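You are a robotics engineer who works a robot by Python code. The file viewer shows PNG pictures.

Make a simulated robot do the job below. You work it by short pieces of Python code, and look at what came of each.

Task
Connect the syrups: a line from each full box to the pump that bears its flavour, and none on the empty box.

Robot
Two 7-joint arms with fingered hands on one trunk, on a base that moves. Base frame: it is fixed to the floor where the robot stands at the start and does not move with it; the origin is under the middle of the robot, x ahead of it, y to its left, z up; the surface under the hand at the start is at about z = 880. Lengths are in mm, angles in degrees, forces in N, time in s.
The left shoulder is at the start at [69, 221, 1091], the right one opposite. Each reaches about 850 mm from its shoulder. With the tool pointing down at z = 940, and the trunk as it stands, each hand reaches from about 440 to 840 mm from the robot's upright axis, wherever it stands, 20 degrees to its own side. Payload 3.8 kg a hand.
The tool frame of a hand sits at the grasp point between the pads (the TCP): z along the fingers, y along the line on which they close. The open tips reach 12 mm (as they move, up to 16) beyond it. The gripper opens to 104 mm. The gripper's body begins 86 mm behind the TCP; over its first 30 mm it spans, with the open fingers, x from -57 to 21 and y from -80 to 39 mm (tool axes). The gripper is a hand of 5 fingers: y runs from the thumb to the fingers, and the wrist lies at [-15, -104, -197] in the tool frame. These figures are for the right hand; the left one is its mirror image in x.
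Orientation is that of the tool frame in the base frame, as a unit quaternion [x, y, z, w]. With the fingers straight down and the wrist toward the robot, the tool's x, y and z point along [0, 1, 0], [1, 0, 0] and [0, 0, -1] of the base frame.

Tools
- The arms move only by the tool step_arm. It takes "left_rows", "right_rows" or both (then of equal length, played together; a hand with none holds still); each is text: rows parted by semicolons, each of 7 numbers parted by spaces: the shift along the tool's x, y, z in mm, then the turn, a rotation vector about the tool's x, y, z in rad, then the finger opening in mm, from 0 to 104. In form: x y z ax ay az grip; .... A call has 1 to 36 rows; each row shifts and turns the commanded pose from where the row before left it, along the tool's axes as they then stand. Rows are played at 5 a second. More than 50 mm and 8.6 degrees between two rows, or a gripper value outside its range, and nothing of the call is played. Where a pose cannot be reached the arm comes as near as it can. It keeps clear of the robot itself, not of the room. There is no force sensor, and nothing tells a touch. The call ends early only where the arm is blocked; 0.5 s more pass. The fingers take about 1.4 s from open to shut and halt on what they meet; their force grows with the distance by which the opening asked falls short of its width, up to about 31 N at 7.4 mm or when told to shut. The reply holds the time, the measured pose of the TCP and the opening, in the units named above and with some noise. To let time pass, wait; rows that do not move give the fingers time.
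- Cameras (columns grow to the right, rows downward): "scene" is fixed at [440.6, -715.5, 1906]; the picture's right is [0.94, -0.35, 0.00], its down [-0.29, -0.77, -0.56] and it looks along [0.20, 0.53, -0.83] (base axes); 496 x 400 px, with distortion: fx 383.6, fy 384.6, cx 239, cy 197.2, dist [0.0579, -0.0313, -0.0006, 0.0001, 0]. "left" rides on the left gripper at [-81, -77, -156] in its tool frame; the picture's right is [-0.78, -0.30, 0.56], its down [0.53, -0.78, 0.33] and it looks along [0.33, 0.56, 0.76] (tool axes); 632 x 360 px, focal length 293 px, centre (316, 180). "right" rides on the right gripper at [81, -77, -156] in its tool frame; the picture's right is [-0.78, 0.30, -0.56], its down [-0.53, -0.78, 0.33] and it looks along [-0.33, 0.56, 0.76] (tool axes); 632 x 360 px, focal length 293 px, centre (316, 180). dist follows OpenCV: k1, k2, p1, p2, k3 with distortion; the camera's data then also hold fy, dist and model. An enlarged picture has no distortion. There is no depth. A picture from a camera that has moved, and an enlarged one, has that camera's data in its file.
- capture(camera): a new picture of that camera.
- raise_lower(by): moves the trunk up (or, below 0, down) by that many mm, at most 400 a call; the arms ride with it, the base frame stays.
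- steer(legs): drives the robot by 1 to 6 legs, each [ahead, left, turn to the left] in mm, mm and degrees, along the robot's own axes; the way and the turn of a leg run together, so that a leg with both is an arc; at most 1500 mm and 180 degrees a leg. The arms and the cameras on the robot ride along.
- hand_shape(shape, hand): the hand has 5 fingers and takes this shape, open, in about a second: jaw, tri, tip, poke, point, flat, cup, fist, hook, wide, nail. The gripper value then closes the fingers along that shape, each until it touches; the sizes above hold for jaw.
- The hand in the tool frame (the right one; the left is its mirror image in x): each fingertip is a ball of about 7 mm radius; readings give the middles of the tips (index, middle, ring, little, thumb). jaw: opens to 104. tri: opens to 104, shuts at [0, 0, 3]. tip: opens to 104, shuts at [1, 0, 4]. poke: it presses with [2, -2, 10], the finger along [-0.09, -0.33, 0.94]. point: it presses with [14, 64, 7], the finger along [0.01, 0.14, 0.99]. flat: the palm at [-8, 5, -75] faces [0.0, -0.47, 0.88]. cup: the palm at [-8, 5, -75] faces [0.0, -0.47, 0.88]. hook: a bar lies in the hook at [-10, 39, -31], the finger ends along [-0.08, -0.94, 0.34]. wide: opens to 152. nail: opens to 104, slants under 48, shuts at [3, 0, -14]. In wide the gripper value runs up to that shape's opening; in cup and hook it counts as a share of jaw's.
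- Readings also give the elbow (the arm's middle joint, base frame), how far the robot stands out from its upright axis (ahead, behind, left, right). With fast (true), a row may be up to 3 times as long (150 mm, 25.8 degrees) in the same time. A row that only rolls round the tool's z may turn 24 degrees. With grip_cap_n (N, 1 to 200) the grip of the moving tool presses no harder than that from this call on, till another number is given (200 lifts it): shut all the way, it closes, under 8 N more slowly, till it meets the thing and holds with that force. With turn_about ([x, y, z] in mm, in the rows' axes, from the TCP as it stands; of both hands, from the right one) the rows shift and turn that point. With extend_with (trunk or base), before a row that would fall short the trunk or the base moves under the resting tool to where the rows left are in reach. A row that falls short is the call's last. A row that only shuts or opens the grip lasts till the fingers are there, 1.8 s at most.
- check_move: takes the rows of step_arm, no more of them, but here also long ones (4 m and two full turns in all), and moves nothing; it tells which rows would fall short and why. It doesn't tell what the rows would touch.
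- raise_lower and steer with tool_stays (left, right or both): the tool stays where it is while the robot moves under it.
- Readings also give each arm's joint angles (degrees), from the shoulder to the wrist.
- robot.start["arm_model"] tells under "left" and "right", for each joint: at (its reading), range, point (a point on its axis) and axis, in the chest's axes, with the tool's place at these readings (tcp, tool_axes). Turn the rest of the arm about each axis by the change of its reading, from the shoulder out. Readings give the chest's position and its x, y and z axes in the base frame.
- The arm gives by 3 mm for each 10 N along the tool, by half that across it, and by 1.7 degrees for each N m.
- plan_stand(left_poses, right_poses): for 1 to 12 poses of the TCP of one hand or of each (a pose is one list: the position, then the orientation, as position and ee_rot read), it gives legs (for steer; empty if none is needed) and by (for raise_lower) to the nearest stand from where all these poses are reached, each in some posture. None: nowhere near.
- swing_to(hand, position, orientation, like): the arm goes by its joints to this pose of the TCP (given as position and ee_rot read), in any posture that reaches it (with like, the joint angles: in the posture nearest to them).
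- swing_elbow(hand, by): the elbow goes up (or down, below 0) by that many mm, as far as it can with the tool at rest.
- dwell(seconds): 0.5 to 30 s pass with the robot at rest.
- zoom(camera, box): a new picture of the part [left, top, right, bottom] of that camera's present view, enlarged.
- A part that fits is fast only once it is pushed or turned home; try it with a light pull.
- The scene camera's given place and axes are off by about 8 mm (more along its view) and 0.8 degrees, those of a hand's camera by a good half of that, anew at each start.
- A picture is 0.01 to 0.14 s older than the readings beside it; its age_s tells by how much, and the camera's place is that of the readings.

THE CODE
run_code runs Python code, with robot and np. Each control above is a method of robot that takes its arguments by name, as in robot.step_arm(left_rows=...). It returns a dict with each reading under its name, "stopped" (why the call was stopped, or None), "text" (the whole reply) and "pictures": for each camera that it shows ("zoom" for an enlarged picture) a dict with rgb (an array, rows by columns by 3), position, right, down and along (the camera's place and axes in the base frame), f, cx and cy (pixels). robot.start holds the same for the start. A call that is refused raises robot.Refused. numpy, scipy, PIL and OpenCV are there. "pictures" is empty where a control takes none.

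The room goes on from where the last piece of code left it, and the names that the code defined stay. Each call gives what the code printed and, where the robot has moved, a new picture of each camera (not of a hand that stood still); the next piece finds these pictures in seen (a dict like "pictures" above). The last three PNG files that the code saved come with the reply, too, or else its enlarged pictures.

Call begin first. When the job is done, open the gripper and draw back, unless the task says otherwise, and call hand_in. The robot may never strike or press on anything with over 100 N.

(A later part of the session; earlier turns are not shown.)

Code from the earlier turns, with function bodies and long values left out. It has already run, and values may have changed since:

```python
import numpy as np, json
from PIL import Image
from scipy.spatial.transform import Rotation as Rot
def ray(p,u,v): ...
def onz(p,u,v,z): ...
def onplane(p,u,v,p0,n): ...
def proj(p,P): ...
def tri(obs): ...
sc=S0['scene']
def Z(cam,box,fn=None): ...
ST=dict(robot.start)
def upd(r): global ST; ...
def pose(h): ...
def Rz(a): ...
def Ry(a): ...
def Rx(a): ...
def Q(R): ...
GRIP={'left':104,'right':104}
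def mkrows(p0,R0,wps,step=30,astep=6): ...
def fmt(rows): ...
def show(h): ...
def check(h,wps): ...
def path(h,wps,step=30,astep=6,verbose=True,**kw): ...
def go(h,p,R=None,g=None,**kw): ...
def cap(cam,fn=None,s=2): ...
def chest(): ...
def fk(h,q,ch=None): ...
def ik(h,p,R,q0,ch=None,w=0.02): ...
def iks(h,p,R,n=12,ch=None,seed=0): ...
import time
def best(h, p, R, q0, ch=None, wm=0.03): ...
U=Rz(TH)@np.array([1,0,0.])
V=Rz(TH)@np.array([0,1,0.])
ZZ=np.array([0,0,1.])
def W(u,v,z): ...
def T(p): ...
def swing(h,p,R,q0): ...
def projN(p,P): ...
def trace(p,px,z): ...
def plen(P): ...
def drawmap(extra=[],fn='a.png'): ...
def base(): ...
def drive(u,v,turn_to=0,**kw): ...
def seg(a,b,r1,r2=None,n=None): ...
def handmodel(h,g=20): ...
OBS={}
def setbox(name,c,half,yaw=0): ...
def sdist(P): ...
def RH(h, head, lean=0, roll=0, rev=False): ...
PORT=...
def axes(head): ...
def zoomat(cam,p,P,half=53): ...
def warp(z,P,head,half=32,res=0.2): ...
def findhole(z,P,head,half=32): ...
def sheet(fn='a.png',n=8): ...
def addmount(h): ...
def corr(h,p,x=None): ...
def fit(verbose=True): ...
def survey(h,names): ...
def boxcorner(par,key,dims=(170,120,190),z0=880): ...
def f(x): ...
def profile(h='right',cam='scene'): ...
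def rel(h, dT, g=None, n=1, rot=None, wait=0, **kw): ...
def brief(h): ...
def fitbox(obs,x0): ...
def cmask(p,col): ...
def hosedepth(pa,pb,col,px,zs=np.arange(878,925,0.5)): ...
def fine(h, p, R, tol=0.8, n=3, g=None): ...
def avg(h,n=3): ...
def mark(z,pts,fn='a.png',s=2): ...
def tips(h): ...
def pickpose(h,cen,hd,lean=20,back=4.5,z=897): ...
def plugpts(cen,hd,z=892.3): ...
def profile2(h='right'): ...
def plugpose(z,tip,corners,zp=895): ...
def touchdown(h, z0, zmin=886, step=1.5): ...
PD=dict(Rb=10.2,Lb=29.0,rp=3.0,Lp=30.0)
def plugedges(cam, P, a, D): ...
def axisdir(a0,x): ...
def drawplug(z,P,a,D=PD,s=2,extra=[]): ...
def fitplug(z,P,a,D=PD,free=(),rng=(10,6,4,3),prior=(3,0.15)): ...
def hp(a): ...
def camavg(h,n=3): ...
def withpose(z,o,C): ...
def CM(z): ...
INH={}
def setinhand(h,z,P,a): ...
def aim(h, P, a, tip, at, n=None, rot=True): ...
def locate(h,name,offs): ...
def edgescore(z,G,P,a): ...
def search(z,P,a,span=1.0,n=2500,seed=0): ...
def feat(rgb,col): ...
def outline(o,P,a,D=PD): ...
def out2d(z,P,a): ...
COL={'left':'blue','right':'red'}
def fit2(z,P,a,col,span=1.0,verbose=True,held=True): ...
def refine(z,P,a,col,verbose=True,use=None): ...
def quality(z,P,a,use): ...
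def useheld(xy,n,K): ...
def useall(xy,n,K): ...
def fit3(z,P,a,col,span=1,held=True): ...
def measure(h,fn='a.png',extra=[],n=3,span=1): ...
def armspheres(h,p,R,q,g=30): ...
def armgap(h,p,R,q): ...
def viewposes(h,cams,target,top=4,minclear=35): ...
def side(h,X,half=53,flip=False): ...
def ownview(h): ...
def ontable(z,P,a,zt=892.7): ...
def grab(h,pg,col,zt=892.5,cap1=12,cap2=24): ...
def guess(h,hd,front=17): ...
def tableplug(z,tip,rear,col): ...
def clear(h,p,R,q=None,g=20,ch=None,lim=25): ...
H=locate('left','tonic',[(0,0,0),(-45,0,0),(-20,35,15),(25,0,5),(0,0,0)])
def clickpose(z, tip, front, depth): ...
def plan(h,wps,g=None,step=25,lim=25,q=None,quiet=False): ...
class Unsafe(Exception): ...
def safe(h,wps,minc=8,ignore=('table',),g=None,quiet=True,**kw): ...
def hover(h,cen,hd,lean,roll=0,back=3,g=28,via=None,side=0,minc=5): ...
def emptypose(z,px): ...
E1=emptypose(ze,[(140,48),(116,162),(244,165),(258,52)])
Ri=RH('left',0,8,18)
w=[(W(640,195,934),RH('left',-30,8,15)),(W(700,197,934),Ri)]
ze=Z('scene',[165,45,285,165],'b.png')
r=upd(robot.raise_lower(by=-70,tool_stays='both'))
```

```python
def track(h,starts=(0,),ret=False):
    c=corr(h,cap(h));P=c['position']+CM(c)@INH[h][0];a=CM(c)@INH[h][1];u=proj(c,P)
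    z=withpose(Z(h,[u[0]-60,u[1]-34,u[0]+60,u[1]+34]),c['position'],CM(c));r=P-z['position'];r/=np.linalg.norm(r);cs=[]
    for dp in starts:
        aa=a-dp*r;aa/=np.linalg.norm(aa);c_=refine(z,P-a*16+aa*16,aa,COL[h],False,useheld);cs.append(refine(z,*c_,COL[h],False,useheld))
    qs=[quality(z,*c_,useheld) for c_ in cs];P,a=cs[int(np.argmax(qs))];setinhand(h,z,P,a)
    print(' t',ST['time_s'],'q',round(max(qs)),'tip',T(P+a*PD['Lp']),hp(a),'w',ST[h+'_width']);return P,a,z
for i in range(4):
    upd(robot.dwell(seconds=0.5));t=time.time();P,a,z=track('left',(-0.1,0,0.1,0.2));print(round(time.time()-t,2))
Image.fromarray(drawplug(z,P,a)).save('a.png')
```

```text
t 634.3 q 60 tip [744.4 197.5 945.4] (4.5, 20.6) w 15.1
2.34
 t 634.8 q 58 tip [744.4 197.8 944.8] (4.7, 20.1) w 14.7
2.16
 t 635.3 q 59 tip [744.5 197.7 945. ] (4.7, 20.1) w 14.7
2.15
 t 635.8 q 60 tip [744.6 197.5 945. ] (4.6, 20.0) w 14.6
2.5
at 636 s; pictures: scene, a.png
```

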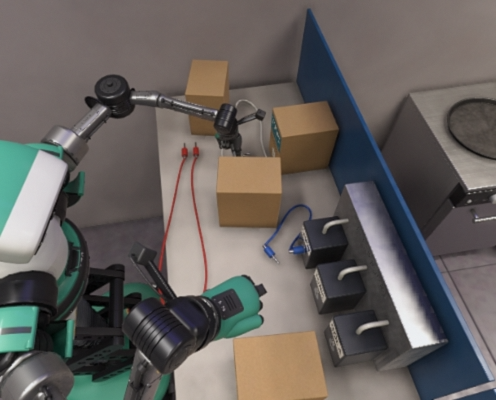

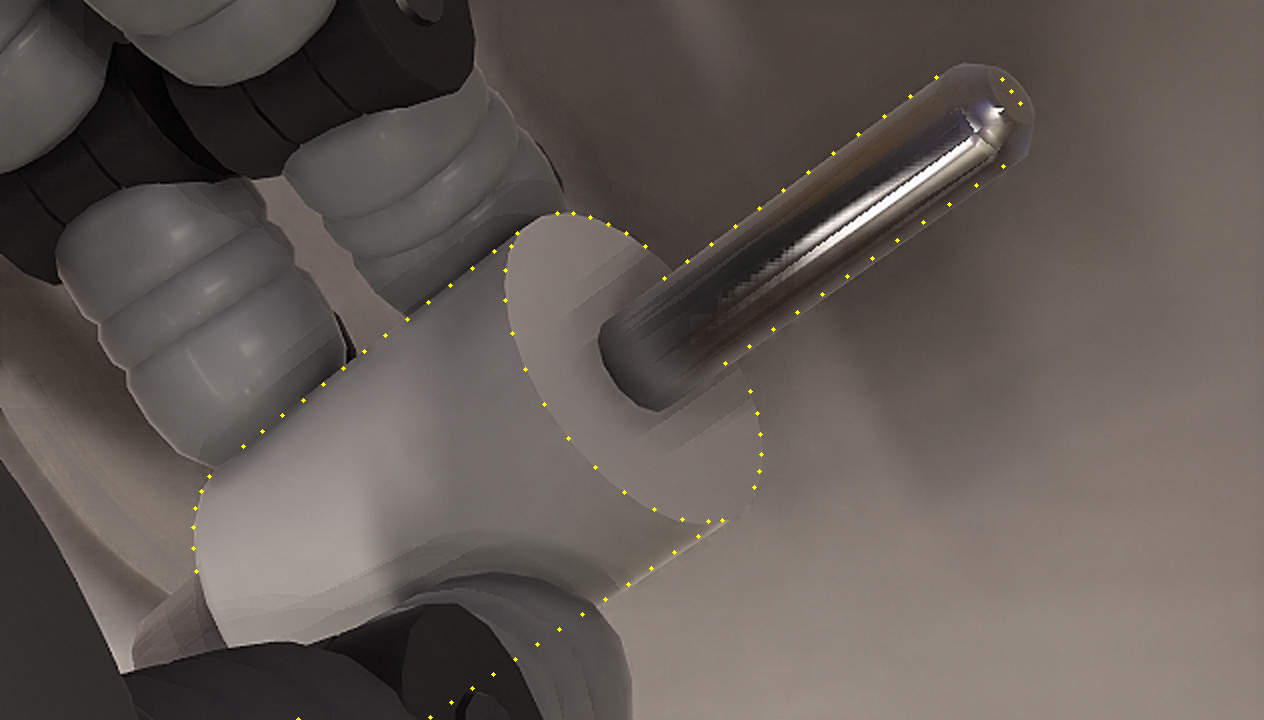

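```python
def armspheres(h,p,R,q,g=30):
    S=handmodel(h,g);P=np.c_[S[:,:3]@R.T+p,S[:,3]];pts=fk(h,q)[2]
    return np.vstack([P,np.array(seg(pts[1],pts[3],50,50)+seg(pts[3],pts[5],40,28)+[np.r_[pts[3],72],np.r_[pts[5],49]])])
H=(H+PORT['tonic'][0])/2;print(T(H))
vp=viewposes('right',[W(805,-150,1150),W(800,-250,1170),W(805,-330,1170),W(800,-400,1200)],H-10*U,top=8)
```

```text
[820.6 196.7 925.7]
137 tcp [ 697.1 -214.8 1060.4] z [-2.3  9.6 -1.9] x [9.7 2.4 0.5] q [ 90.  33. -58.  66. 111. -95. 112.] gap 317 (90, 180) [ 805. -330. 1170.]
144 tcp [ 739.4 -234.  1124.4] z [1.1 9.9 0.4] x [ 9.9 -1.1  0.5] q [ 89.  39. -55.  72. 116. -79. 126.] gap 339 (230, 180) [ 800. -400. 1200.]
144 tcp [ 692.5 -139.8 1055. ] z [-2.1  9.5 -2.5] x [9.7 2.2 0.1] q [ 91.  24. -60.  67. 106. -92. 121.] gap 244 (90, 180) [ 800. -250. 1170.]
165 tcp [ 711.2 -202.3 1061.2] z [ 0.1  9.4 -3.3] x [ 9.8 -0.8 -1.8] q [ 94.  29. -61.  66. 107. -97. 138.] gap 305 (120, 270) [ 805. -330. 1170.]
166 tcp [ 733.6 -219.7 1195.4] z [0.5 8.9 4.5] x [ 9.9 -0.9  0.6] q [ 85.  39. -51.  72. 136. -68. 117.] gap 315 (300, 70) [ 800. -400. 1200.]
168 tcp [ 706.9 -271.  1092.2] z [ 0.2  9.4 -3.3] x [ 9.8 -0.9 -1.9] q [  97.   36.  -60.   64.  110. -103.  134.] gap 342 (120, 270) [ 800. -400. 1200.]
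177 tcp [ 707.3 -128.  1054. ] z [ 0.3  9.2 -3.9] x [ 9.8 -1.1 -1.9] q [ 95.  19. -62.  64. 101. -95. 146.] gap 234 (120, 270) [ 800. -250. 1170.]
197 tcp [ 687.5  -95.8 1147.7] z [-0.3 10.   0.9] x [ 9.   0.7 -4.2] q [ 95.  20. -59.  60. 129. -88. 146.] gap 193 (120, 90) [ 800. -250. 1170.]
at 636 s; pictures: none, as the robot has not moved
```

```python
o=vp[7]
safe('right',[(o[1]+[0,0,80]-80*V,o[2]),(o[1],o[2])],minc=20)
P,a,z=track('left',(-0.1,0,0.1))
def shift(h,P,a,tip,n=None):
    d=T(tip-(P+a*PD['Lp']));print(' move',d);rel(h,d,n=n or int(np.linalg.norm(d)/6)+1,wait=2)
plan('left',[(pose('left')[0]+(H+5*U-(P+a*PD['Lp'])),None)],g=18)
shift('left',P,a,H-24*U);upd(robot.dwell(seconds=0.5))
P,a,z=track('left',(-0.2,-0.1,0,0.1,0.2))
s=side('right',H-20*U)
Image.fromarray(np.hstack([drawplug(z,P,a,s=1),drawplug(s,P,a,s=1,extra=[(H,(255,0,0))])])).save('a.png')
```

```text
near: {} armgap 193
 t 642.0 q 61 tip [744.5 198.1 946.6] (5.6, 22.2) w 14.6
 wp [781.2 195.1 912.7] q [105.  39. -98.  58.  76. -88. 114.] e 0.0 elb [ 420.  234. 1140.]
 near: {'table': (17, ('hand', [9.0, 15.0, 4.0]), [781.0, 195.0, 913.0]), 'tonic': (9, ('hand', [-85.0, -84.0, -165.0]), [781.0, 195.0, 913.0])} armgap 188
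 move [ 52.2  -1.4 -20.9]
 t 644.9 q 60 tip [798.  194.7 927.6] (2.9, 22.7) w 14.2
at 645 s; pictures: scene, right, left, a.png
```

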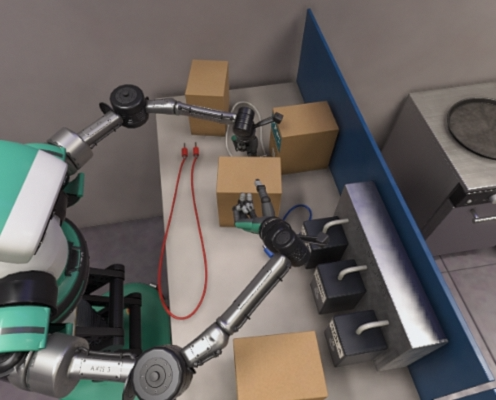

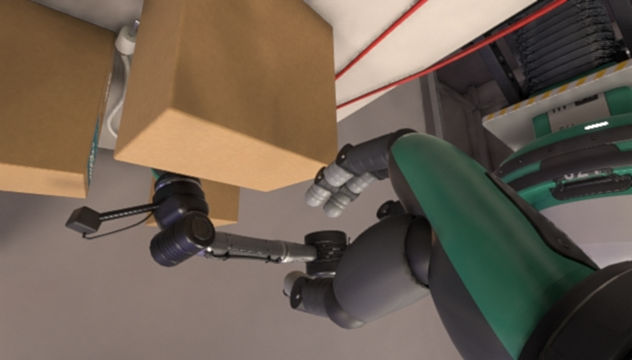

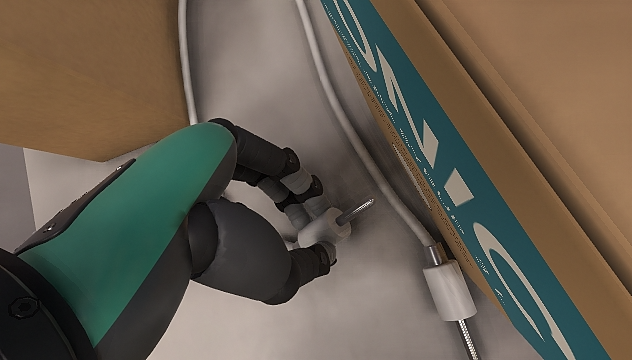

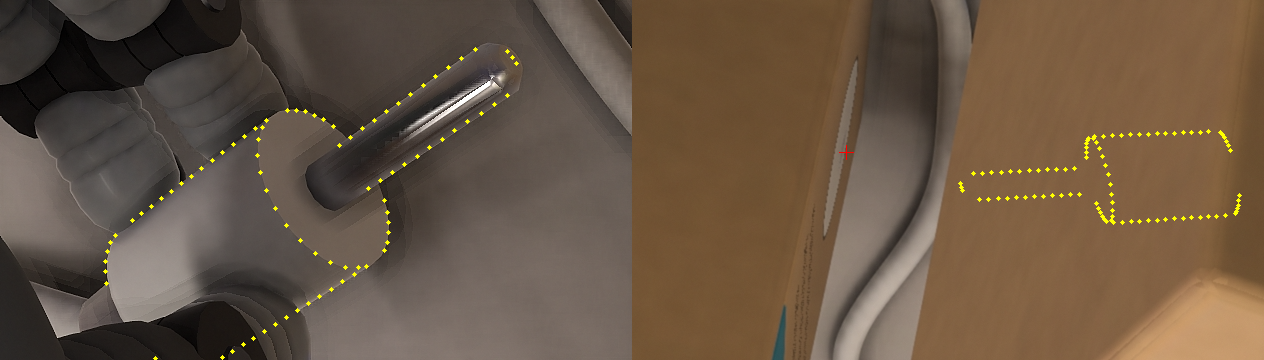

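```python
Rl_=RH('left',0,13,3)
safe('left',[(W(728,197,918),RH('left',0,8,18)),(W(728,197,916),Rl_)],step=8,astep=4,g=18)
plan('left',[(W(728,197,896),Rl_)],g=18)
P,a,z=track('left',(-0.2,-0.1,0,0.1,0.2));brief('left')
for k in range(4):
    rel('left',[0,0,-5],n=2,wait=1);upd(robot.dwell(seconds=0.5));P,a,z=track('left',(-0.4,-0.3,-0.2,-0.1,0));brief('left')
Image.fromarray(drawplug(z,P,a)).save('a.png')
```

```text
near: {'table': (22, ('hand', [9.0, 15.0, 4.0]), [728.0, 197.0, 918.0]), 'cola': (-7, 'arm', [728.0, 197.0, 916.0])} armgap 135
Traceback (most recent call last):
  File "code117", line 3, in <module>
    safe('left',[(W(728,197,918),RH('left',0,8,18)),(W(728,197,916),Rl_)],step=8,astep=4,g=18)
    ~~~~^^^^^^^^^^^^^^^^^^^^^^^^^^^^^^^^^^^^^^^^^^^^^^^^^^^^^^^^^^^^^^^^^^^^^^^^^^^^^^^^^^^^^^
  File "code104", line 19, in safe
    if bad or gap<10 or 'every row' not in tx: raise Unsafe(str(bad)+' gap %d '%gap+tx)
                                               ^^^^^^^^^^^^^^^^^^^^^^^^^^^^^^^^^^^^^^^^
Unsafe: {'cola': (-7, 'arm', [728.0, 197.0, 916.0])} gap 134 every row is in reach
left fingertips at the last pose, as now bent (base frame): [[764.0, 68.0, 912.0], [748.0, 69.0, 909.0], [713.0, 60.0, 973.0], [700.0, 61.0, 975.0], [751.0, 40.0, 913.0]]
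at 645 s; pictures: scene
```

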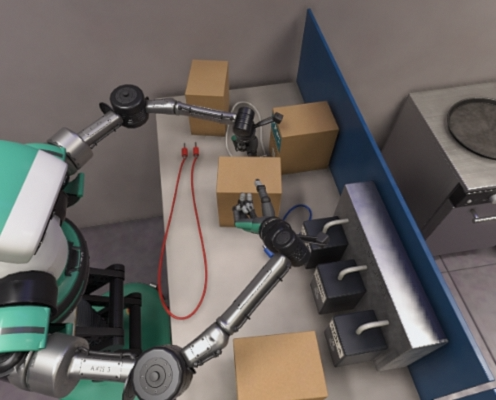

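```python
for hd_,lean,roll,v in[(0,13,3,225),(0,13,6,225),(-15,13,4,220),(-15,13,4,235),(0,10,8,215),(-10,10,6,225)]:
    R=RH('left',hd_,lean,roll);p=W(728,v,896);q,e=ik('left',p,R,ST['left_joint angles']);pts=fk('left',q)[2]
    print(hd_,lean,roll,v,q.round(),'elb',T(pts[3]).round(),'j6',T(pts[5]).round(),{k:v for k,v in clear('left',p,R,q,g=18,lim=30).items() if k!='table'})
print(T(ST['left_elbow']))
```

```text
0 13 3 225 [ 106.   52. -104.   85.   60.  -92.  130.] elb [ 380.  282. 1137.] j6 [ 669.  131. 1090.] {'cola': (-1, 'arm'), 'tonic': (23, ('hand', [-85.0, -84.0, -165.0]))}
0 13 6 225 [ 105.   53. -103.   85.   62.  -90.  129.] elb [ 376.  286. 1136.] j6 [ 669.  141. 1095.] {'cola': (9, 'arm'), 'tonic': (24, ('hand', [-85.0, -84.0, -165.0]))}
-15 13 4 220 [ 106.   57. -103.   91.   58.  -84.  118.] elb [ 359.  301. 1135.] j6 [ 647.  147. 1092.] {'cola': (10, 'arm')}
-15 13 4 235 [ 106.   58. -103.   90.   58.  -82.  116.] elb [ 354.  305. 1135.] j6 [ 647.  162. 1092.] {'cola': (24, 'arm')}
0 10 8 215 [ 105.   51. -102.   82.   65.  -91.  126.] elb [ 384.  279. 1137.] j6 [ 679.  138. 1100.] {'cola': (11, 'arm'), 'tonic': (15, ('hand', [-85.0, -84.0, -165.0]))}
-10 10 6 225 [ 106.   54. -103.   85.   62.  -87.  118.] elb [ 370.  292. 1137.] j6 [ 665.  151. 1098.] {'cola': (18, 'arm'), 'tonic': (26, ('hand', [-85.0, -84.0, -165.0]))}
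[ 399.4  261.3 1140. ]
at 645 s; pictures: none, as the robot has not moved
```

```python
Rl_=RH('left',-8,13,5)
safe('left',[(W(728,215,920),RH('left',0,8,18)),(W(728,234,916),Rl_)],step=8,astep=4,g=18)
worst,_,_=plan('left',[(W(728,234,895),Rl_)],g=18)
assert all(v[0]>8 for k,v in worst.items() if k!='table')
P,a,z=track('left',(-0.2,-0.1,0,0.1,0.2));brief('left')
for k in range(4):
    rel('left',[0,0,-5],n=2,wait=1);upd(robot.dwell(seconds=0.5));P,a,z=track('left',(-0.4,-0.3,-0.2,-0.1,0));brief('left')
Image.fromarray(drawplug(z,P,a)).save('a.png')
```

```text
near: {'table': (23, ('hand', [9.0, 15.0, 4.0]), [728.0, 234.0, 916.0])} armgap 188
 wp [728. 234. 895.] q [ 104.   56. -103.   87.   59.  -86.  122.] e 0.0 elb [ 363.  297. 1137.]
 near: {'table': (2, ('hand', [9.0, 15.0, 4.0]), [728.0, 234.0, 895.0]), 'cola': (19, 'arm', [728.0, 234.0, 895.0])} armgap 191
 t 647.0 q 58 tip [773.3 229.4 932.9] (-2.6, 26.5) w 14.9
left [728.  233.1 916.9] w 14.9 t 647.0
 t 648.6 q 60 tip [770.5 227.3 926. ] (-4.4, 25.6) w 14.9
left [726.3 233.3 911.1] w 14.9 t 648.6
 t 650.2 q 58 tip [773.6 225.7 919.9] (-4.8, 24.4) w 14.7
left [729.  232.1 905.7] w 14.7 t 650.2
 t 651.7 q 56 tip [772.4 224.6 912.8] (-4.6, 20.1) w 14.2
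left [727.4 232.2 902.3] w 14.2 t 651.7
 t 652.9 q 60 tip [774.2 226.4 909.6] (-4.1, 18.1) w 14.9
left [727.5 231.8 901.8] w 14.9 t 652.9
at 653 s; pictures: scene, left, a.png
```

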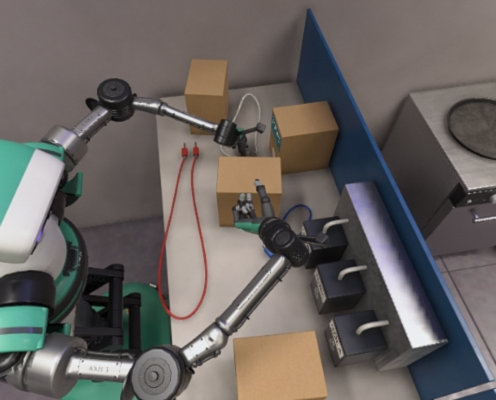

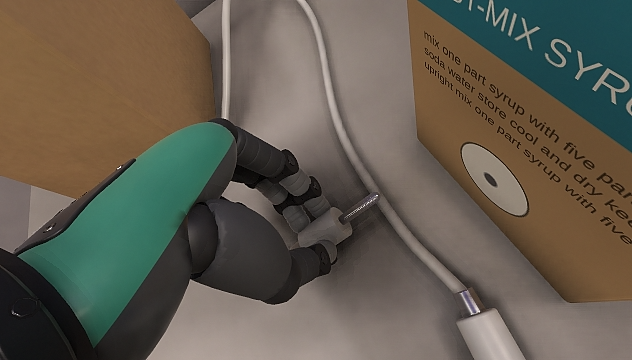

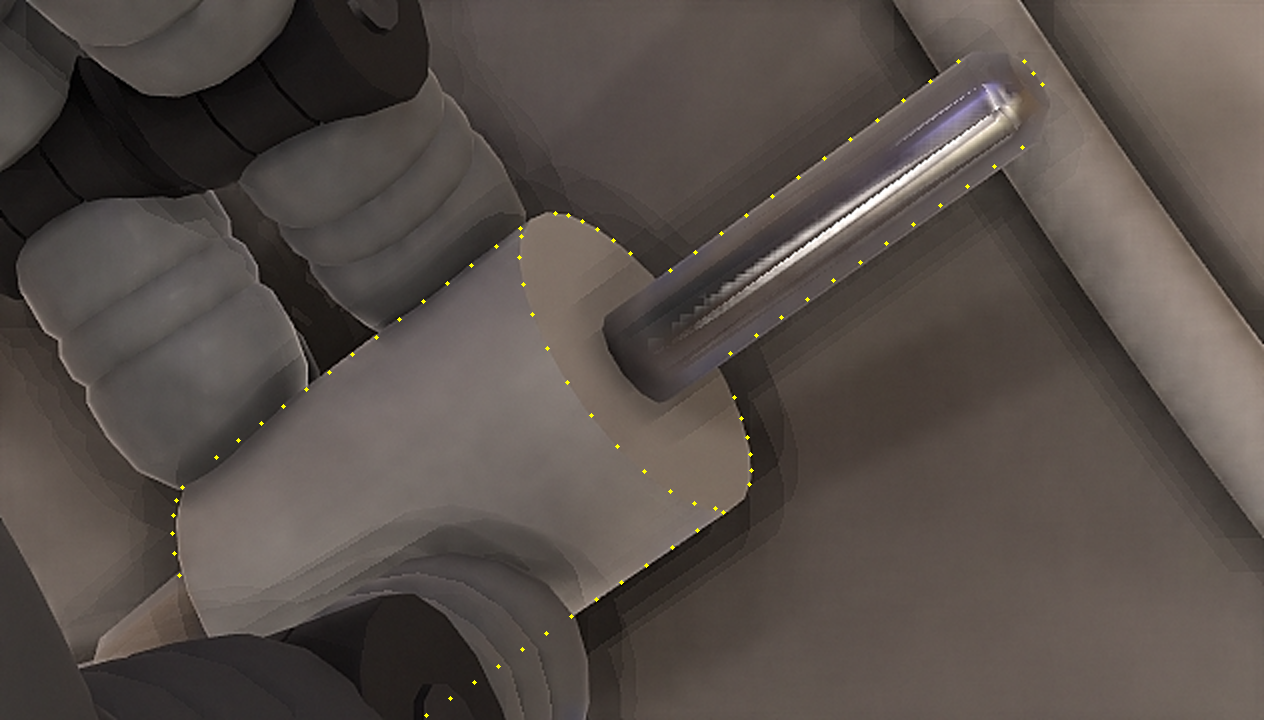

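```python
rel('left',[0,0,2],n=1,wait=1)
upd(robot.step_arm(left_rows='0 0 0 0 0 0 22.5; 0 0 0 0 0 0 22.5'));GRIP['left']=22.5
pm,_=avg('left',2);print(T(pm))
rel('left',[0,0,895.3-pm[2]],n=2,wait=1);pm,_=avg('left',2);print(T(pm))
guess('left',-8);P,a,z=measure('left',n=1)
```

```text
[727.8 232.4 896.4]
[728.1 233.7 895.9]
 q 60.3 fit n 70 in 51 med 0.27; front [745.2 229.4 893. ] tip [774.6 230.3 893.1] head,pitch (1.7, 0.2) w 19.5
at 658 s; pictures: scene, left, a.png
```

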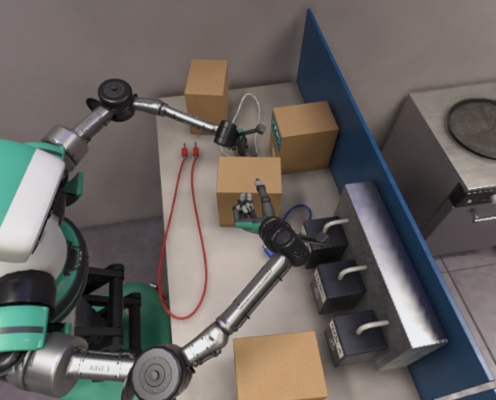

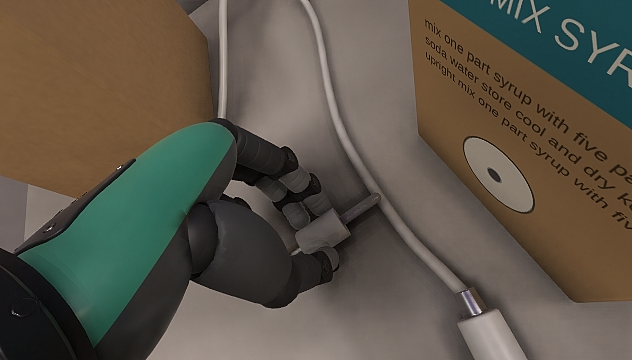

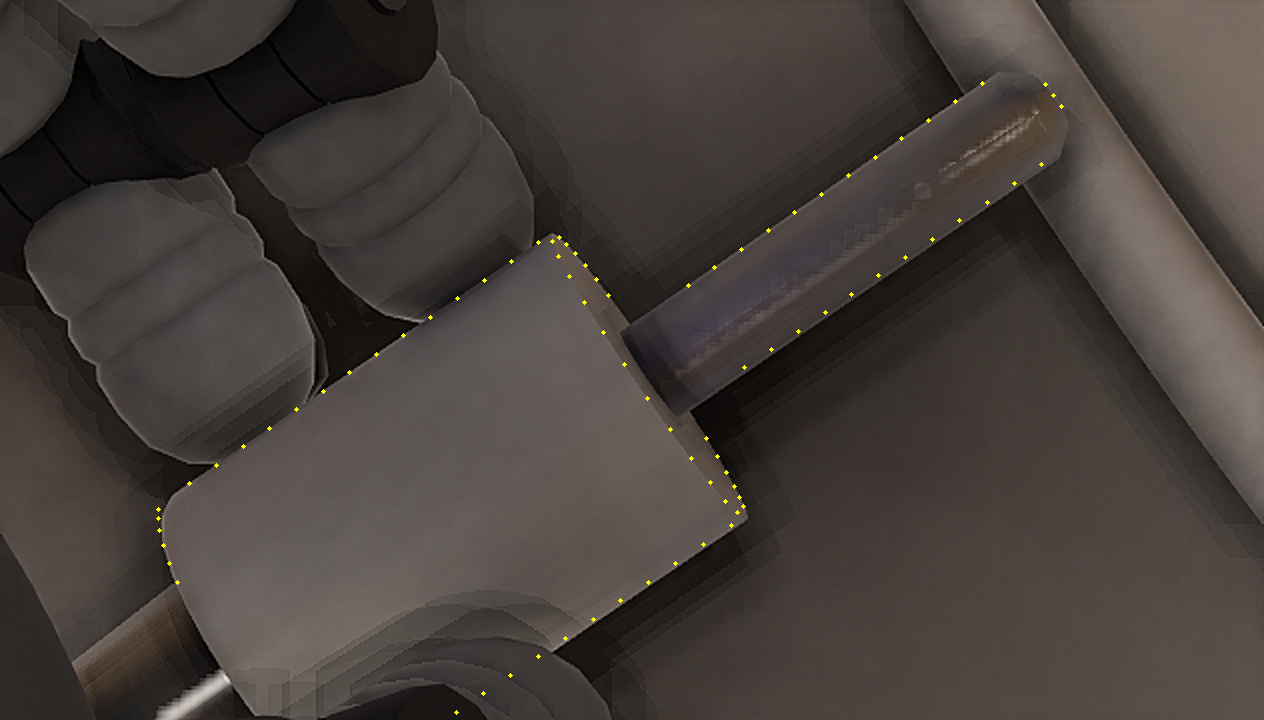

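```python
rel('left',[0,-1,-1],rot=[2,0,0],n=2,wait=1)
upd(robot.step_arm(left_rows='0 0 0 0 0 0 18; 0 0 0 0 0 0 12.5; 0 0 0 0 0 0 12.5'));GRIP['left']=12.5
print(ST['left_width'],ST['left_fingertips'])
rel('left',[0,0,8],n=3,wait=1);upd(robot.dwell(seconds=0.5));P,a,z=measure('left',n=1,fn=None)
rel('left',[0,0,22],n=6,wait=1);upd(robot.dwell(seconds=0.5));P,a,z=track('left',(-0.2,-0.1,0,0.1,0.2));print(ST['left_fingertips'])
Image.fromarray(drawplug(z,P,a)).save('a.png')
```

```text
15.1 [[-8.2, 15.6, 4.4], [8.4, 13.8, 2.6], [25.1, -6.4, -64.1], [36.9, -6.4, -69.6], [-0.2, -15.0, 1.8]]
 q 60.3 fit n 70 in 53 med 0.4; front [745.7 226.9 899.6] tip [775.1 225.5 900.1] head,pitch (-2.7, 1.1) w 15.6
 t 665.0 q 58 tip [777.1 225.3 923.8] (-3.0, 2.5) w 15.7
[[-7.7, 13.8, 4.5], [8.0, 13.4, 3.3], [25.2, -4.6, -65.3], [36.9, -4.7, -70.0], [0.1, -17.4, 3.5]]
at 665 s; pictures: scene, left, a.png
```

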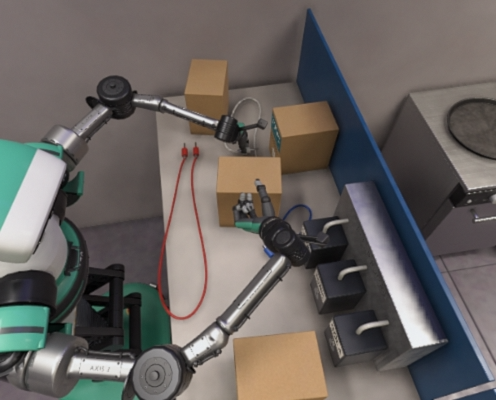

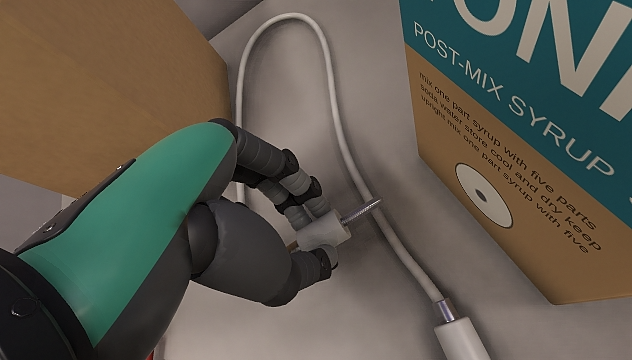

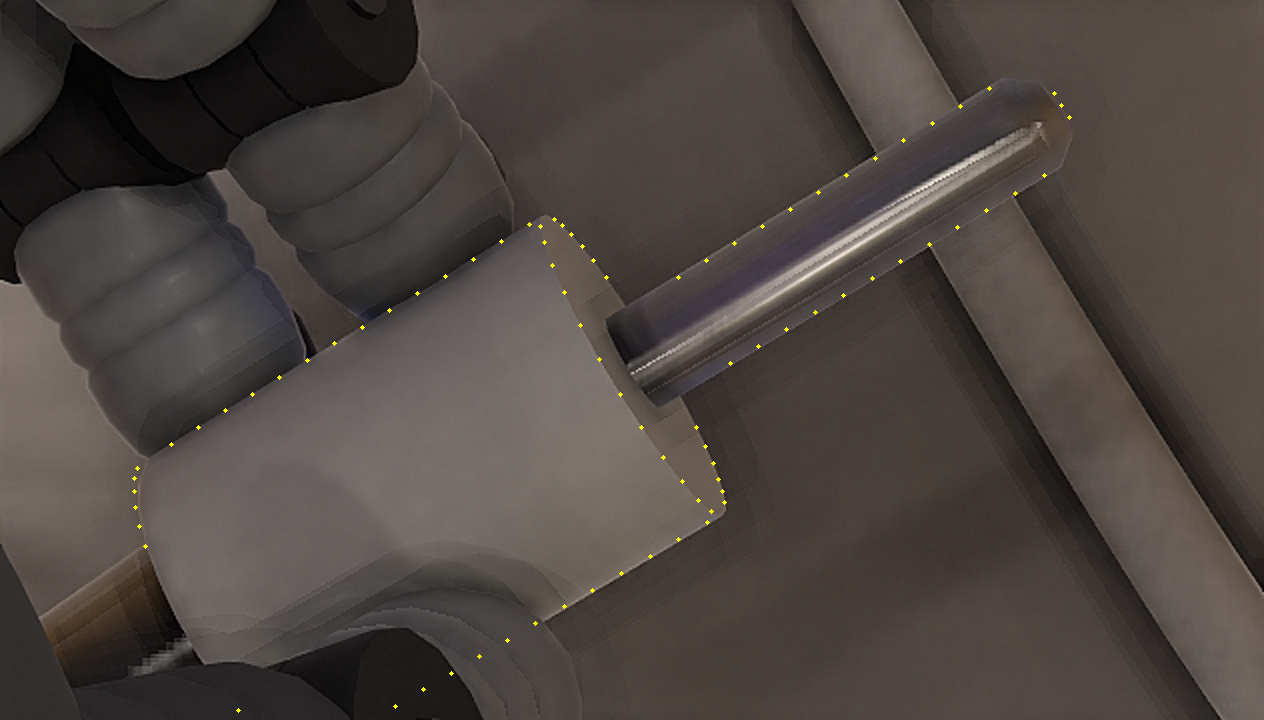

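```python
def target(h,P,a,tip,at,droll=0):
    p,R=pose(h);ax=np.cross(a,at);rv=ax/max(np.linalg.norm(ax),1e-9)*np.arcsin(min(1,np.linalg.norm(ax)))
    Rr=Rot.from_rotvec(at*np.radians(droll)*(1 if h=='right' else -1)).as_matrix()@Rot.from_rotvec(rv).as_matrix()
    return tip+Rr@(p-(P+a*PD['Lp'])),Rr@R
for dr in(6,10,14):
    p1,R1t=target('left',P,a,H+29.5*U,U,dr);q,e=ik('left',p1,R1t,ST['left_joint angles']);print(dr,T(p1),q.round(),e<1,clear('left',p1,R1t,q,g=18,lim=30))
p1,R1t=target('left',P,a,H-24*U,U,11)
safe('left',[(p1,R1t)],step=6,astep=3,g=18);upd(robot.dwell(seconds=0.5))
P,a,z=track('left',(-0.2,-0.1,0,0.1,0.2))
Image.fromarray(drawplug(z,P,a)).save('a.png')
```

```text
6 [802.2 200.6 929. ] [105.  36. -98.  56.  67. -87. 111.] True {'tonic': (0, ('hand', [-9.0, 15.0, 4.0]))}
10 [802.2 200.9 928.7] [104.  37. -97.  55.  70. -86. 110.] True {'tonic': (0, ('hand', [-9.0, 15.0, 4.0]))}
14 [802.2 201.1 928.4] [104.  38. -95.  54.  73. -85. 108.] True {'tonic': (0, ('hand', [-9.0, 15.0, 4.0]))}
 near: {} armgap 183
 t 667.4 q 60 tip [793.3 195.4 928.7] (-0.8, 9.8) w 15.0
at 667 s; pictures: scene, left, a.png
```

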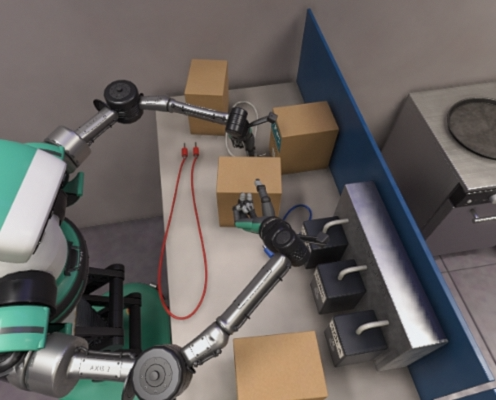

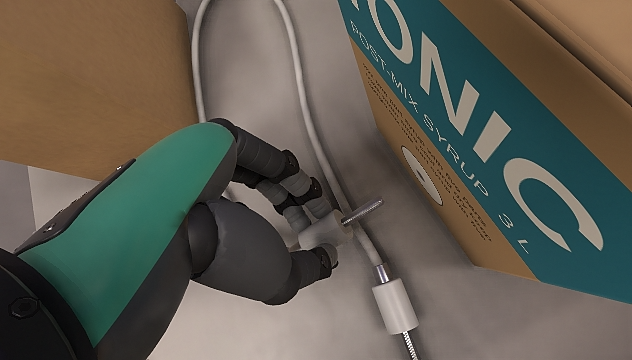

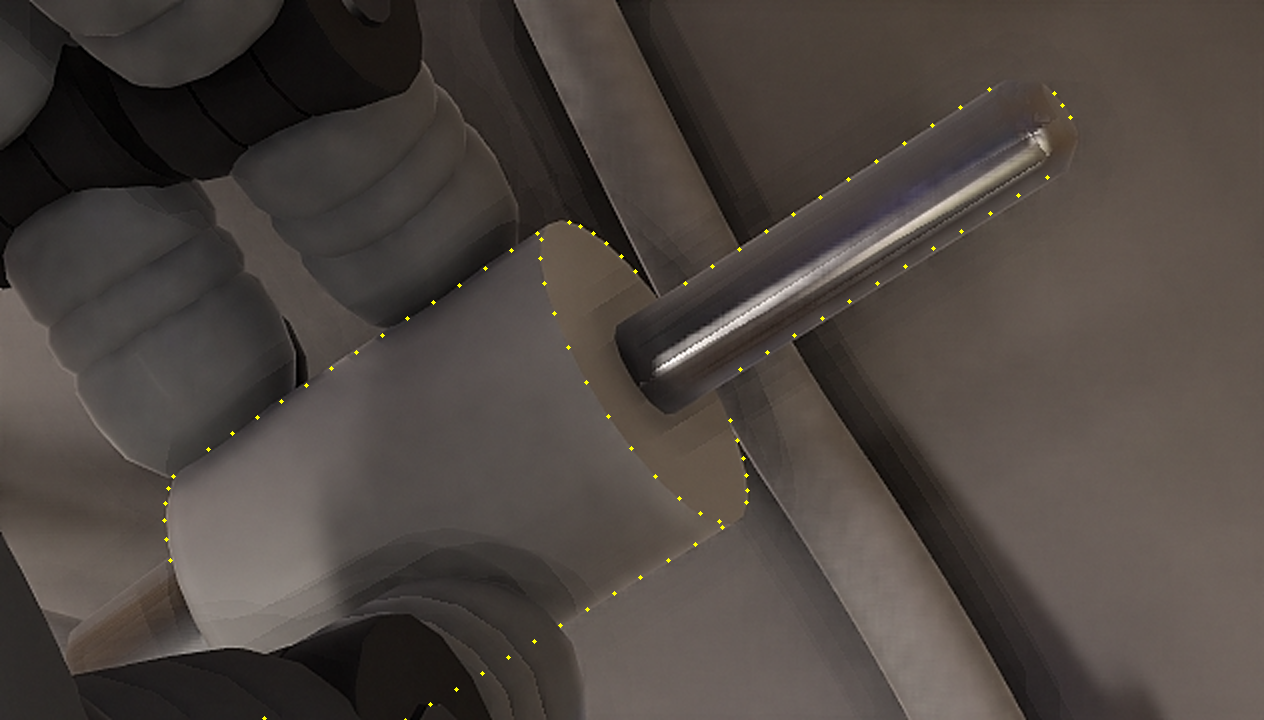

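```python
at=np.cos(np.radians(6))*U+np.sin(np.radians(6))*ZZ
aim('left',P,a,H-9*U-0.5*ZZ,at,n=4);upd(robot.dwell(seconds=0.5))
P,a,z=track('left',(-0.2,-0.1,0,0.1,0.2))
s=side('right',H-15*U)
Image.fromarray(np.vstack([drawplug(z,P,a,extra=[(H,(255,0,0))]),drawplug(s,P,a,extra=[(H,(255,0,0))])])).save('a.png')
```

```text
move [18.3  0.7 -0.4] rot [-0.1  3.8  0.8]
 t 670.5 q 46 tip [812.5 197.9 915.5] (1.7, -11.6) w 12.0
at 671 s; pictures: scene, left, a.png
```

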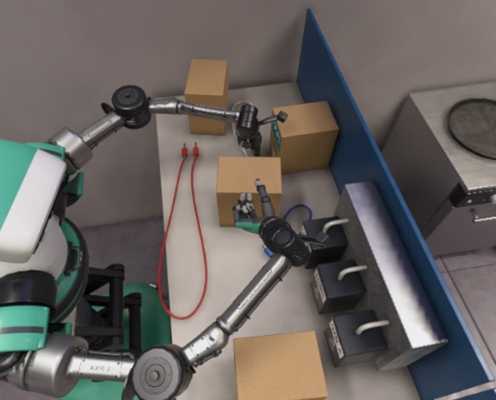

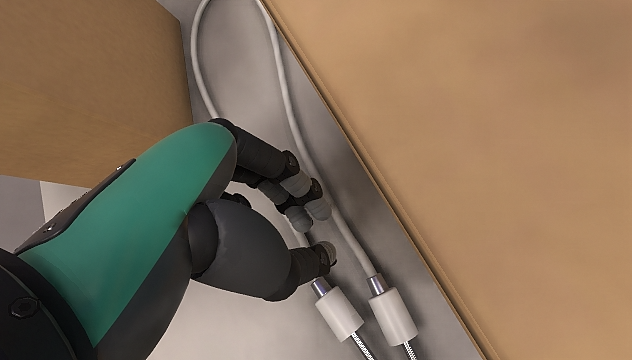

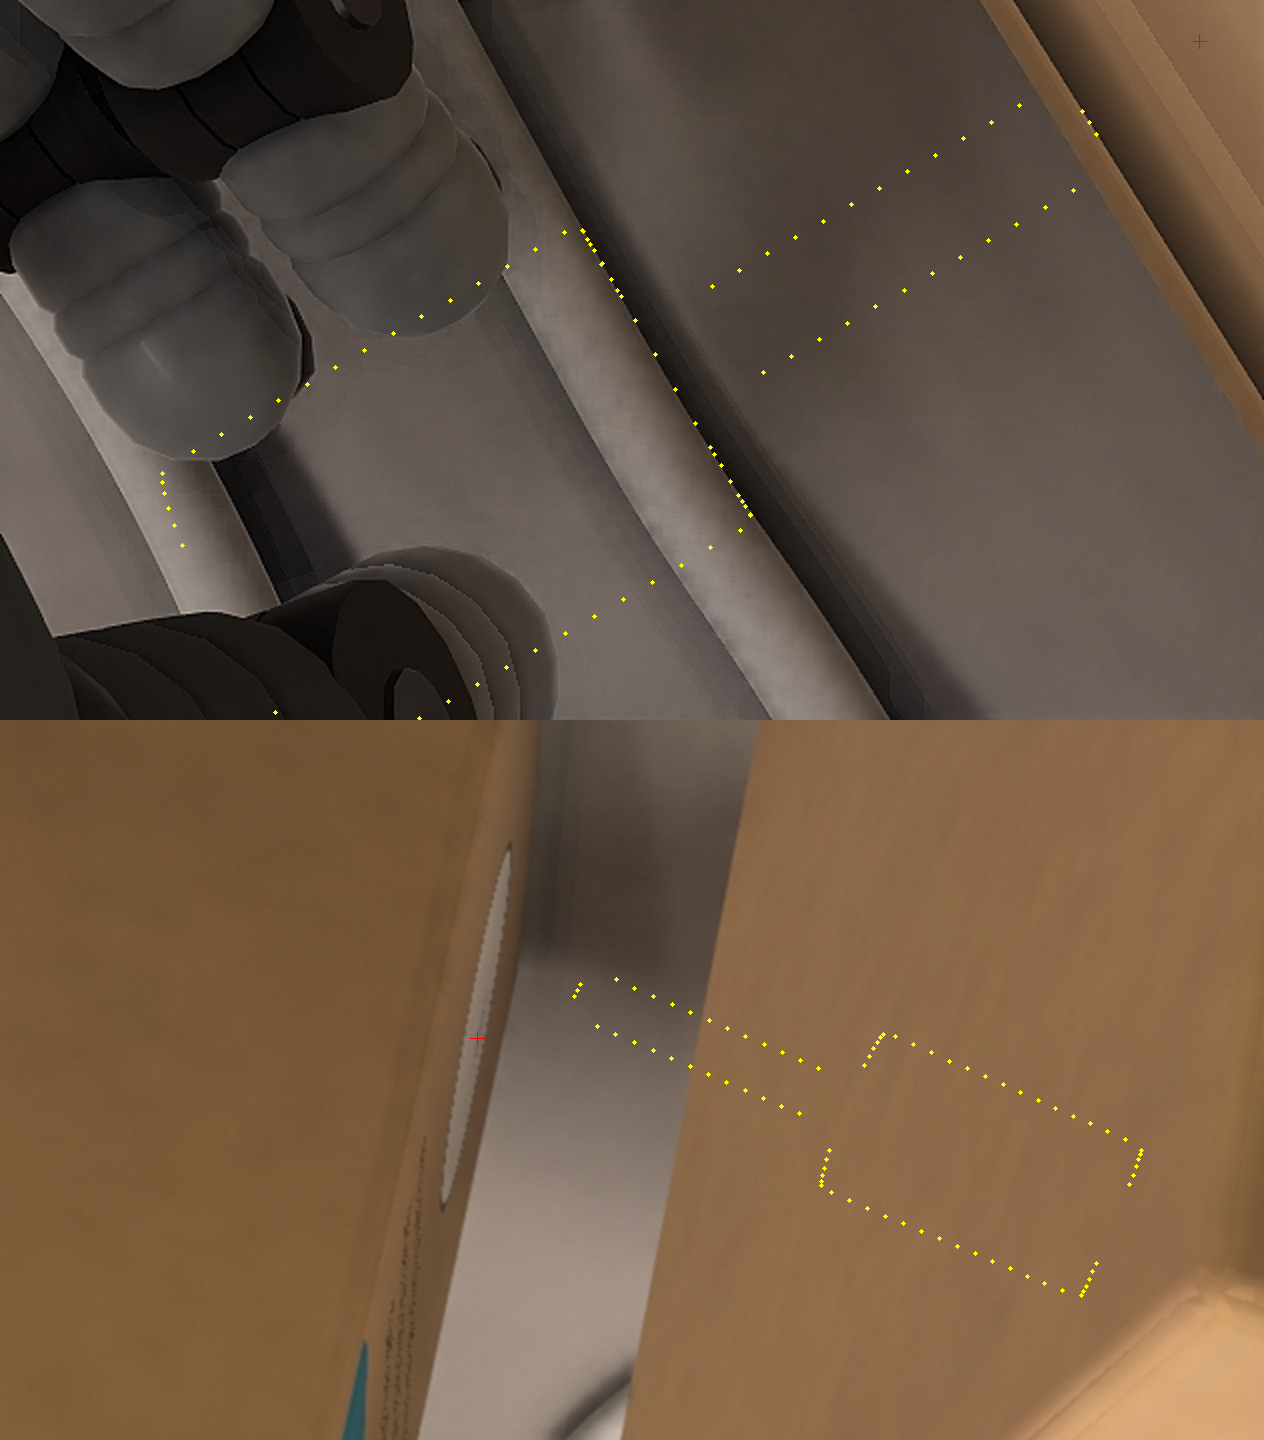

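```python
rel('left',[-35,0,30],n=4,g=30)
safe('left',[(W(700,205,1060),RH('left',-20,10,15)),(W(650,190,1200),RH('left',-70,10,5))])
safe('right',[(W(640,-300,1260),pose('right')[1]),(W(600,-420,1260),RH('right',130,0,0))],minc=20)
upd(robot.raise_lower(by=70));print(T(ST['chest position']))
drive(116,-330)
ze=Z('scene',[165,45,285,165],'a.png')
```

```text
near: {} armgap 194
 near: {} armgap 284
Traceback (most recent call last):
  File "code124", line 4, in <module>
    safe('right',[(W(640,-300,1260),pose('right')[1]),(W(600,-420,1260),RH('right',130,0,0))],minc=20)
    ~~~~^^^^^^^^^^^^^^^^^^^^^^^^^^^^^^^^^^^^^^^^^^^^^^^^^^^^^^^^^^^^^^^^^^^^^^^^^^^^^^^^^^^^^^^^^^^^^^
  File "code104", line 19, in safe
    if bad or gap<10 or 'every row' not in tx: raise Unsafe(str(bad)+' gap %d '%gap+tx)
                                               ^^^^^^^^^^^^^^^^^^^^^^^^^^^^^^^^^^^^^^^^
Unsafe: {} gap 284 right hand would fall short: row 5, 6, 7, 8 (row 5: joint 5, 6 at its end (1 is at the shoulder); short by 8.0 mm and 9.0 degrees; another posture of the arm reaches the last pose; with extend_with the robot looks for a place from which the rows are in reach)
right fingertips at the last pose, as now bent (base frame): [[533.0, -508.0, 1255.0], [542.0, -522.0, 1255.0], [517.0, -555.0, 1314.0], [522.0, -565.0, 1321.0], [485.0, -544.0, 1256.0]]
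at 675 s; pictures: scene, left
```

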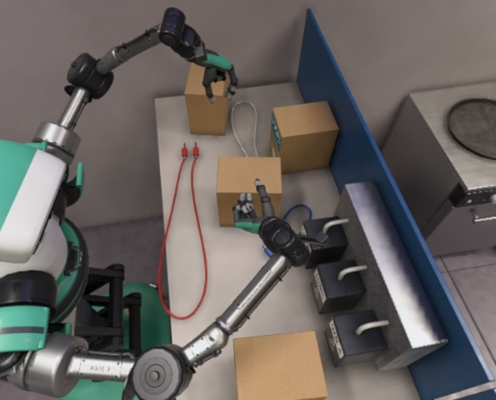

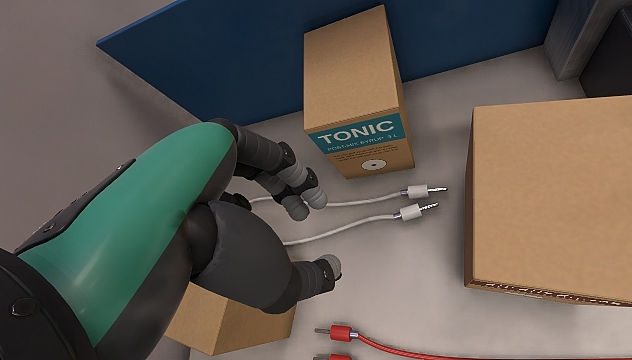

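```python
import inspect
names=['upd','pose','show','brief','RH','go','path','check','plan','safe','rel','fine','swing','drive','base','fk','ik','clear','armgap','cap','Z','corr','camavg','withpose','onz','onplane','proj','tri','zoomat','findhole','survey','locate','sheet','fitbox','mark','tips','plugpts','pickpose','tableplug','hover','grab','guess','measure','track','aim','shift','target','hp','drawplug','viewposes','side','hosedepth','setbox','emptypose','avg']
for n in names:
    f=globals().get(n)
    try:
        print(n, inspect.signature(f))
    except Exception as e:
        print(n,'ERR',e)
print(OBS)
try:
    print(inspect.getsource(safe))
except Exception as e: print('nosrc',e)
r=robot.dwell(seconds=0.5)
print(r['text'])
```

```text
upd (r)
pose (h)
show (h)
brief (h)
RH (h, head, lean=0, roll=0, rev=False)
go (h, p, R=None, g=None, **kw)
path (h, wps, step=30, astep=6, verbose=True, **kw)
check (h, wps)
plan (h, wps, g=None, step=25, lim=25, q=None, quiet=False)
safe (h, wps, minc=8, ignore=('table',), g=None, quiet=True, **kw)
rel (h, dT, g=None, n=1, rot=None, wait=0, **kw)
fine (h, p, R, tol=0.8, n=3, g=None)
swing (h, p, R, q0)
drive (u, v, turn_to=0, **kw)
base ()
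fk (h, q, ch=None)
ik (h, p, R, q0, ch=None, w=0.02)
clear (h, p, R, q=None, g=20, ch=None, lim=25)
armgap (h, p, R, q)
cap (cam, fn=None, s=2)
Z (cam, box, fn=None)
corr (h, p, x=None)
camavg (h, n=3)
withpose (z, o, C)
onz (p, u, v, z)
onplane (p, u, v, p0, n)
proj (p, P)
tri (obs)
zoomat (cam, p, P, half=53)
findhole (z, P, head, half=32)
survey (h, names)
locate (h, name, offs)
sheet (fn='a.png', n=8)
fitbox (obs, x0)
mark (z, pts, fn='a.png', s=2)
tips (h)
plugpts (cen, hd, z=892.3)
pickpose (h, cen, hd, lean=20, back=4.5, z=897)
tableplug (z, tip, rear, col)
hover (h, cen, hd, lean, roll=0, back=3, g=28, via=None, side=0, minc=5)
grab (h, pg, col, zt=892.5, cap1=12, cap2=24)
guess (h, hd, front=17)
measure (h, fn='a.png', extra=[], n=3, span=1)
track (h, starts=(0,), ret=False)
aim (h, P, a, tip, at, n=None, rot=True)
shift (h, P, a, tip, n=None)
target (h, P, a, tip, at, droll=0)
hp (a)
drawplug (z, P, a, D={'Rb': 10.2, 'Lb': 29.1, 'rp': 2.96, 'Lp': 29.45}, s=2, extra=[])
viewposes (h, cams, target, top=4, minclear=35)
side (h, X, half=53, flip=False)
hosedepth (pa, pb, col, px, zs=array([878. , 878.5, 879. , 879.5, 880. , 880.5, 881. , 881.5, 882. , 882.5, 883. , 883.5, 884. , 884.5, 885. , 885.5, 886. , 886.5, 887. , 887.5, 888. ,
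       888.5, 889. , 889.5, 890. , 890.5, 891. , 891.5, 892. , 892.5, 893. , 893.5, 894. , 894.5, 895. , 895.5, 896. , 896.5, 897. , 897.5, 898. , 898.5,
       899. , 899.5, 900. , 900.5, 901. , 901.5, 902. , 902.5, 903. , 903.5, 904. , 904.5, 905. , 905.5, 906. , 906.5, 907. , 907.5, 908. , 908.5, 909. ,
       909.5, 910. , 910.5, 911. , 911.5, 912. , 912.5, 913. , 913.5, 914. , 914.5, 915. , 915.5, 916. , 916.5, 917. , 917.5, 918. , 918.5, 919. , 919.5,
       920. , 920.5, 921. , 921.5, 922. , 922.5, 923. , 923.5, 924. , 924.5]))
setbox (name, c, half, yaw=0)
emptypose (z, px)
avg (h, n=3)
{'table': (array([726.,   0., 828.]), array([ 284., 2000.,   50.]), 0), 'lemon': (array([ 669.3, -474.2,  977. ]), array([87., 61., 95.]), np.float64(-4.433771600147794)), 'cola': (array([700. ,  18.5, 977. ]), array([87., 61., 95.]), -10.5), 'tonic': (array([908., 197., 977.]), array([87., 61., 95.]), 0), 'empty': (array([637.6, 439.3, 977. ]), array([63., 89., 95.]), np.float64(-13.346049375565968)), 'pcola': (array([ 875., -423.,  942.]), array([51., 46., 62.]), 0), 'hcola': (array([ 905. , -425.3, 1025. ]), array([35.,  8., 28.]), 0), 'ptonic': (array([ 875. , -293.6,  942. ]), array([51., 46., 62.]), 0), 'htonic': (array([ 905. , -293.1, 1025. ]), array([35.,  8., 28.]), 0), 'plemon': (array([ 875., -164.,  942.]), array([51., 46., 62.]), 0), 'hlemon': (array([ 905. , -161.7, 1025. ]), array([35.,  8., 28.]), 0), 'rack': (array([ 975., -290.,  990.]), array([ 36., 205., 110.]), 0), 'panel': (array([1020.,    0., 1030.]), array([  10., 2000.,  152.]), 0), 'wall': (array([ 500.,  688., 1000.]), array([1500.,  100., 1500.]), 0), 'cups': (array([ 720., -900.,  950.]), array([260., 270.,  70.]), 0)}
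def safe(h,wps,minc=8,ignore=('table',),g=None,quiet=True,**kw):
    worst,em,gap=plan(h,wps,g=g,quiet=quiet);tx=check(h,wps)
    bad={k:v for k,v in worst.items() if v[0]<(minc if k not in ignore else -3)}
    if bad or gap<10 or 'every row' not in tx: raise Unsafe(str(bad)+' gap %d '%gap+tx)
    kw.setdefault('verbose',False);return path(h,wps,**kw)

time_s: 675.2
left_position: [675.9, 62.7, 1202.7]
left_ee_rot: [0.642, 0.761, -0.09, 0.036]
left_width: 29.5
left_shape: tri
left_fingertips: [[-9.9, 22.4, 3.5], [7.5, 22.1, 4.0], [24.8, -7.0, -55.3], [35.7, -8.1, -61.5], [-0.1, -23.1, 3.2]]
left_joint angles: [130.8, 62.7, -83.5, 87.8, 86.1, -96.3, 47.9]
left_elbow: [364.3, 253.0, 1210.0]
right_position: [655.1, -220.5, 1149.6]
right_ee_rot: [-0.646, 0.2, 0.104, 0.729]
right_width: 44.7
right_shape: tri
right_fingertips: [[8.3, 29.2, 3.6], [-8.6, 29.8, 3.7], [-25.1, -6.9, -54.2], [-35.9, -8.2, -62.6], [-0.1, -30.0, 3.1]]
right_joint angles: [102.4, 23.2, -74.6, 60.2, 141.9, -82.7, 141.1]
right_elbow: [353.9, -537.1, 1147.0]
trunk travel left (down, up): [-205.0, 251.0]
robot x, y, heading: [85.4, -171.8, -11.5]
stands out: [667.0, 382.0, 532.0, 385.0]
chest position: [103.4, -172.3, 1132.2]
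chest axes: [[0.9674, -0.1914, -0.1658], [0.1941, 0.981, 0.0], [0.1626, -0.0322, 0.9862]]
at 675 s; pictures: scene
```

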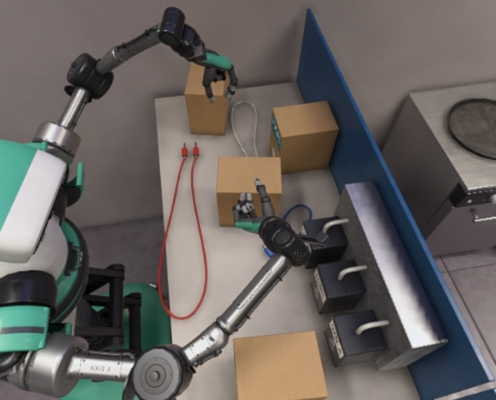

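```python
upd(robot.raise_lower(by=80)); show('left');show('right');print(ST['chest position'],ST['trunk travel left (down, up)'])
for w in ([ (W(690,-330,1260),None),(W(600,-480,1280),RH('right',120,10,0))],
          [ (W(700,-480,1280),None),(W(580,-520,1290),RH('right',110,10,0))],
          [ (W(600,-420,1260),RH('right',110,10,0))]):
    plan('right',w); print(check('right',w)[:300])
```

```text
left p [ 676.3   63.  1280.8] x [-0.18, 0.97, -0.17] y [0.98, 0.16, -0.09] z [-0.06, -0.18, -0.98] w 29.5 elb [394.0, 217.4, 1240.4] q [96.2, 51.5, -42.6, 83.1, 64.1, -109.3, 42.0] t 676.8
right p [ 656.7 -222.9 1227.2] x [0.9, -0.11, -0.43] y [-0.41, 0.14, -0.9] z [0.16, 0.98, 0.08] w 44.7 elb [353.7, -472.2, 1184.1] q [84.6, 8.9, -38.5, 48.0, 108.0, -98.9, 144.5] t 676.8
[79.3, -165.8, 1212.5] [-285.0, 171.0]
 wp [ 690. -330. 1260.] q [ 109.   29.  -95.   26.  158. -115.  120.] e 0.4 elb [ 409. -486. 1274.]
 wp [ 600. -480. 1280.] q [ 159.   61. -132.   81.  132.  -77.  -12.] e 13.0 elb [ 233. -616. 1344.]
 near: {} armgap 292
right hand would fall short: row 4, 5, 6, 7 (row 4: joint 5, 6 at its end (1 is at the shoulder); short by 22.0 mm and 19.0 degrees; another posture of the arm reaches the last pose; with extend_with the robot looks for a place from which the rows are in reach)
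right fingertips at the last pose, as 
 wp [ 700. -480. 1280.] q [ 115.   42. -109.   27.  164. -115.  113.] e 52.8 elb [ 370. -546. 1283.]
 wp [ 580. -520. 1290.] q [ 170.   65. -141.   84.  128.  -78.   -5.] e 55.9 elb [ 203. -627. 1338.]
 near: {} armgap 292
right hand would fall short: row 3, 4, 5, 6, 7, 8, 9, 10, 11 (row 3: joint 6 at its end (1 is at the shoulder); short by 68.0 mm and 0.0 degrees; another posture of the arm reaches the last pose; with extend_with the robot looks for a place from which the rows are in reach)
right fingertips at the l
 wp [ 600. -420. 1260.] q [ 90.  59. -41.  95.  90. -97.  18.] e 0.0 elb [ 314. -611. 1218.]
 near: {} armgap 286
every row is in reach
right fingertips at the last pose, as now bent (base frame): [[537.0, -514.0, 1258.0], [541.0, -530.0, 1255.0], [508.0, -562.0, 1310.0], [509.0, -574.0, 1315.0], [480.0, -531.0, 1257.0]]
at 677 s; pictures: scene, right, left
```

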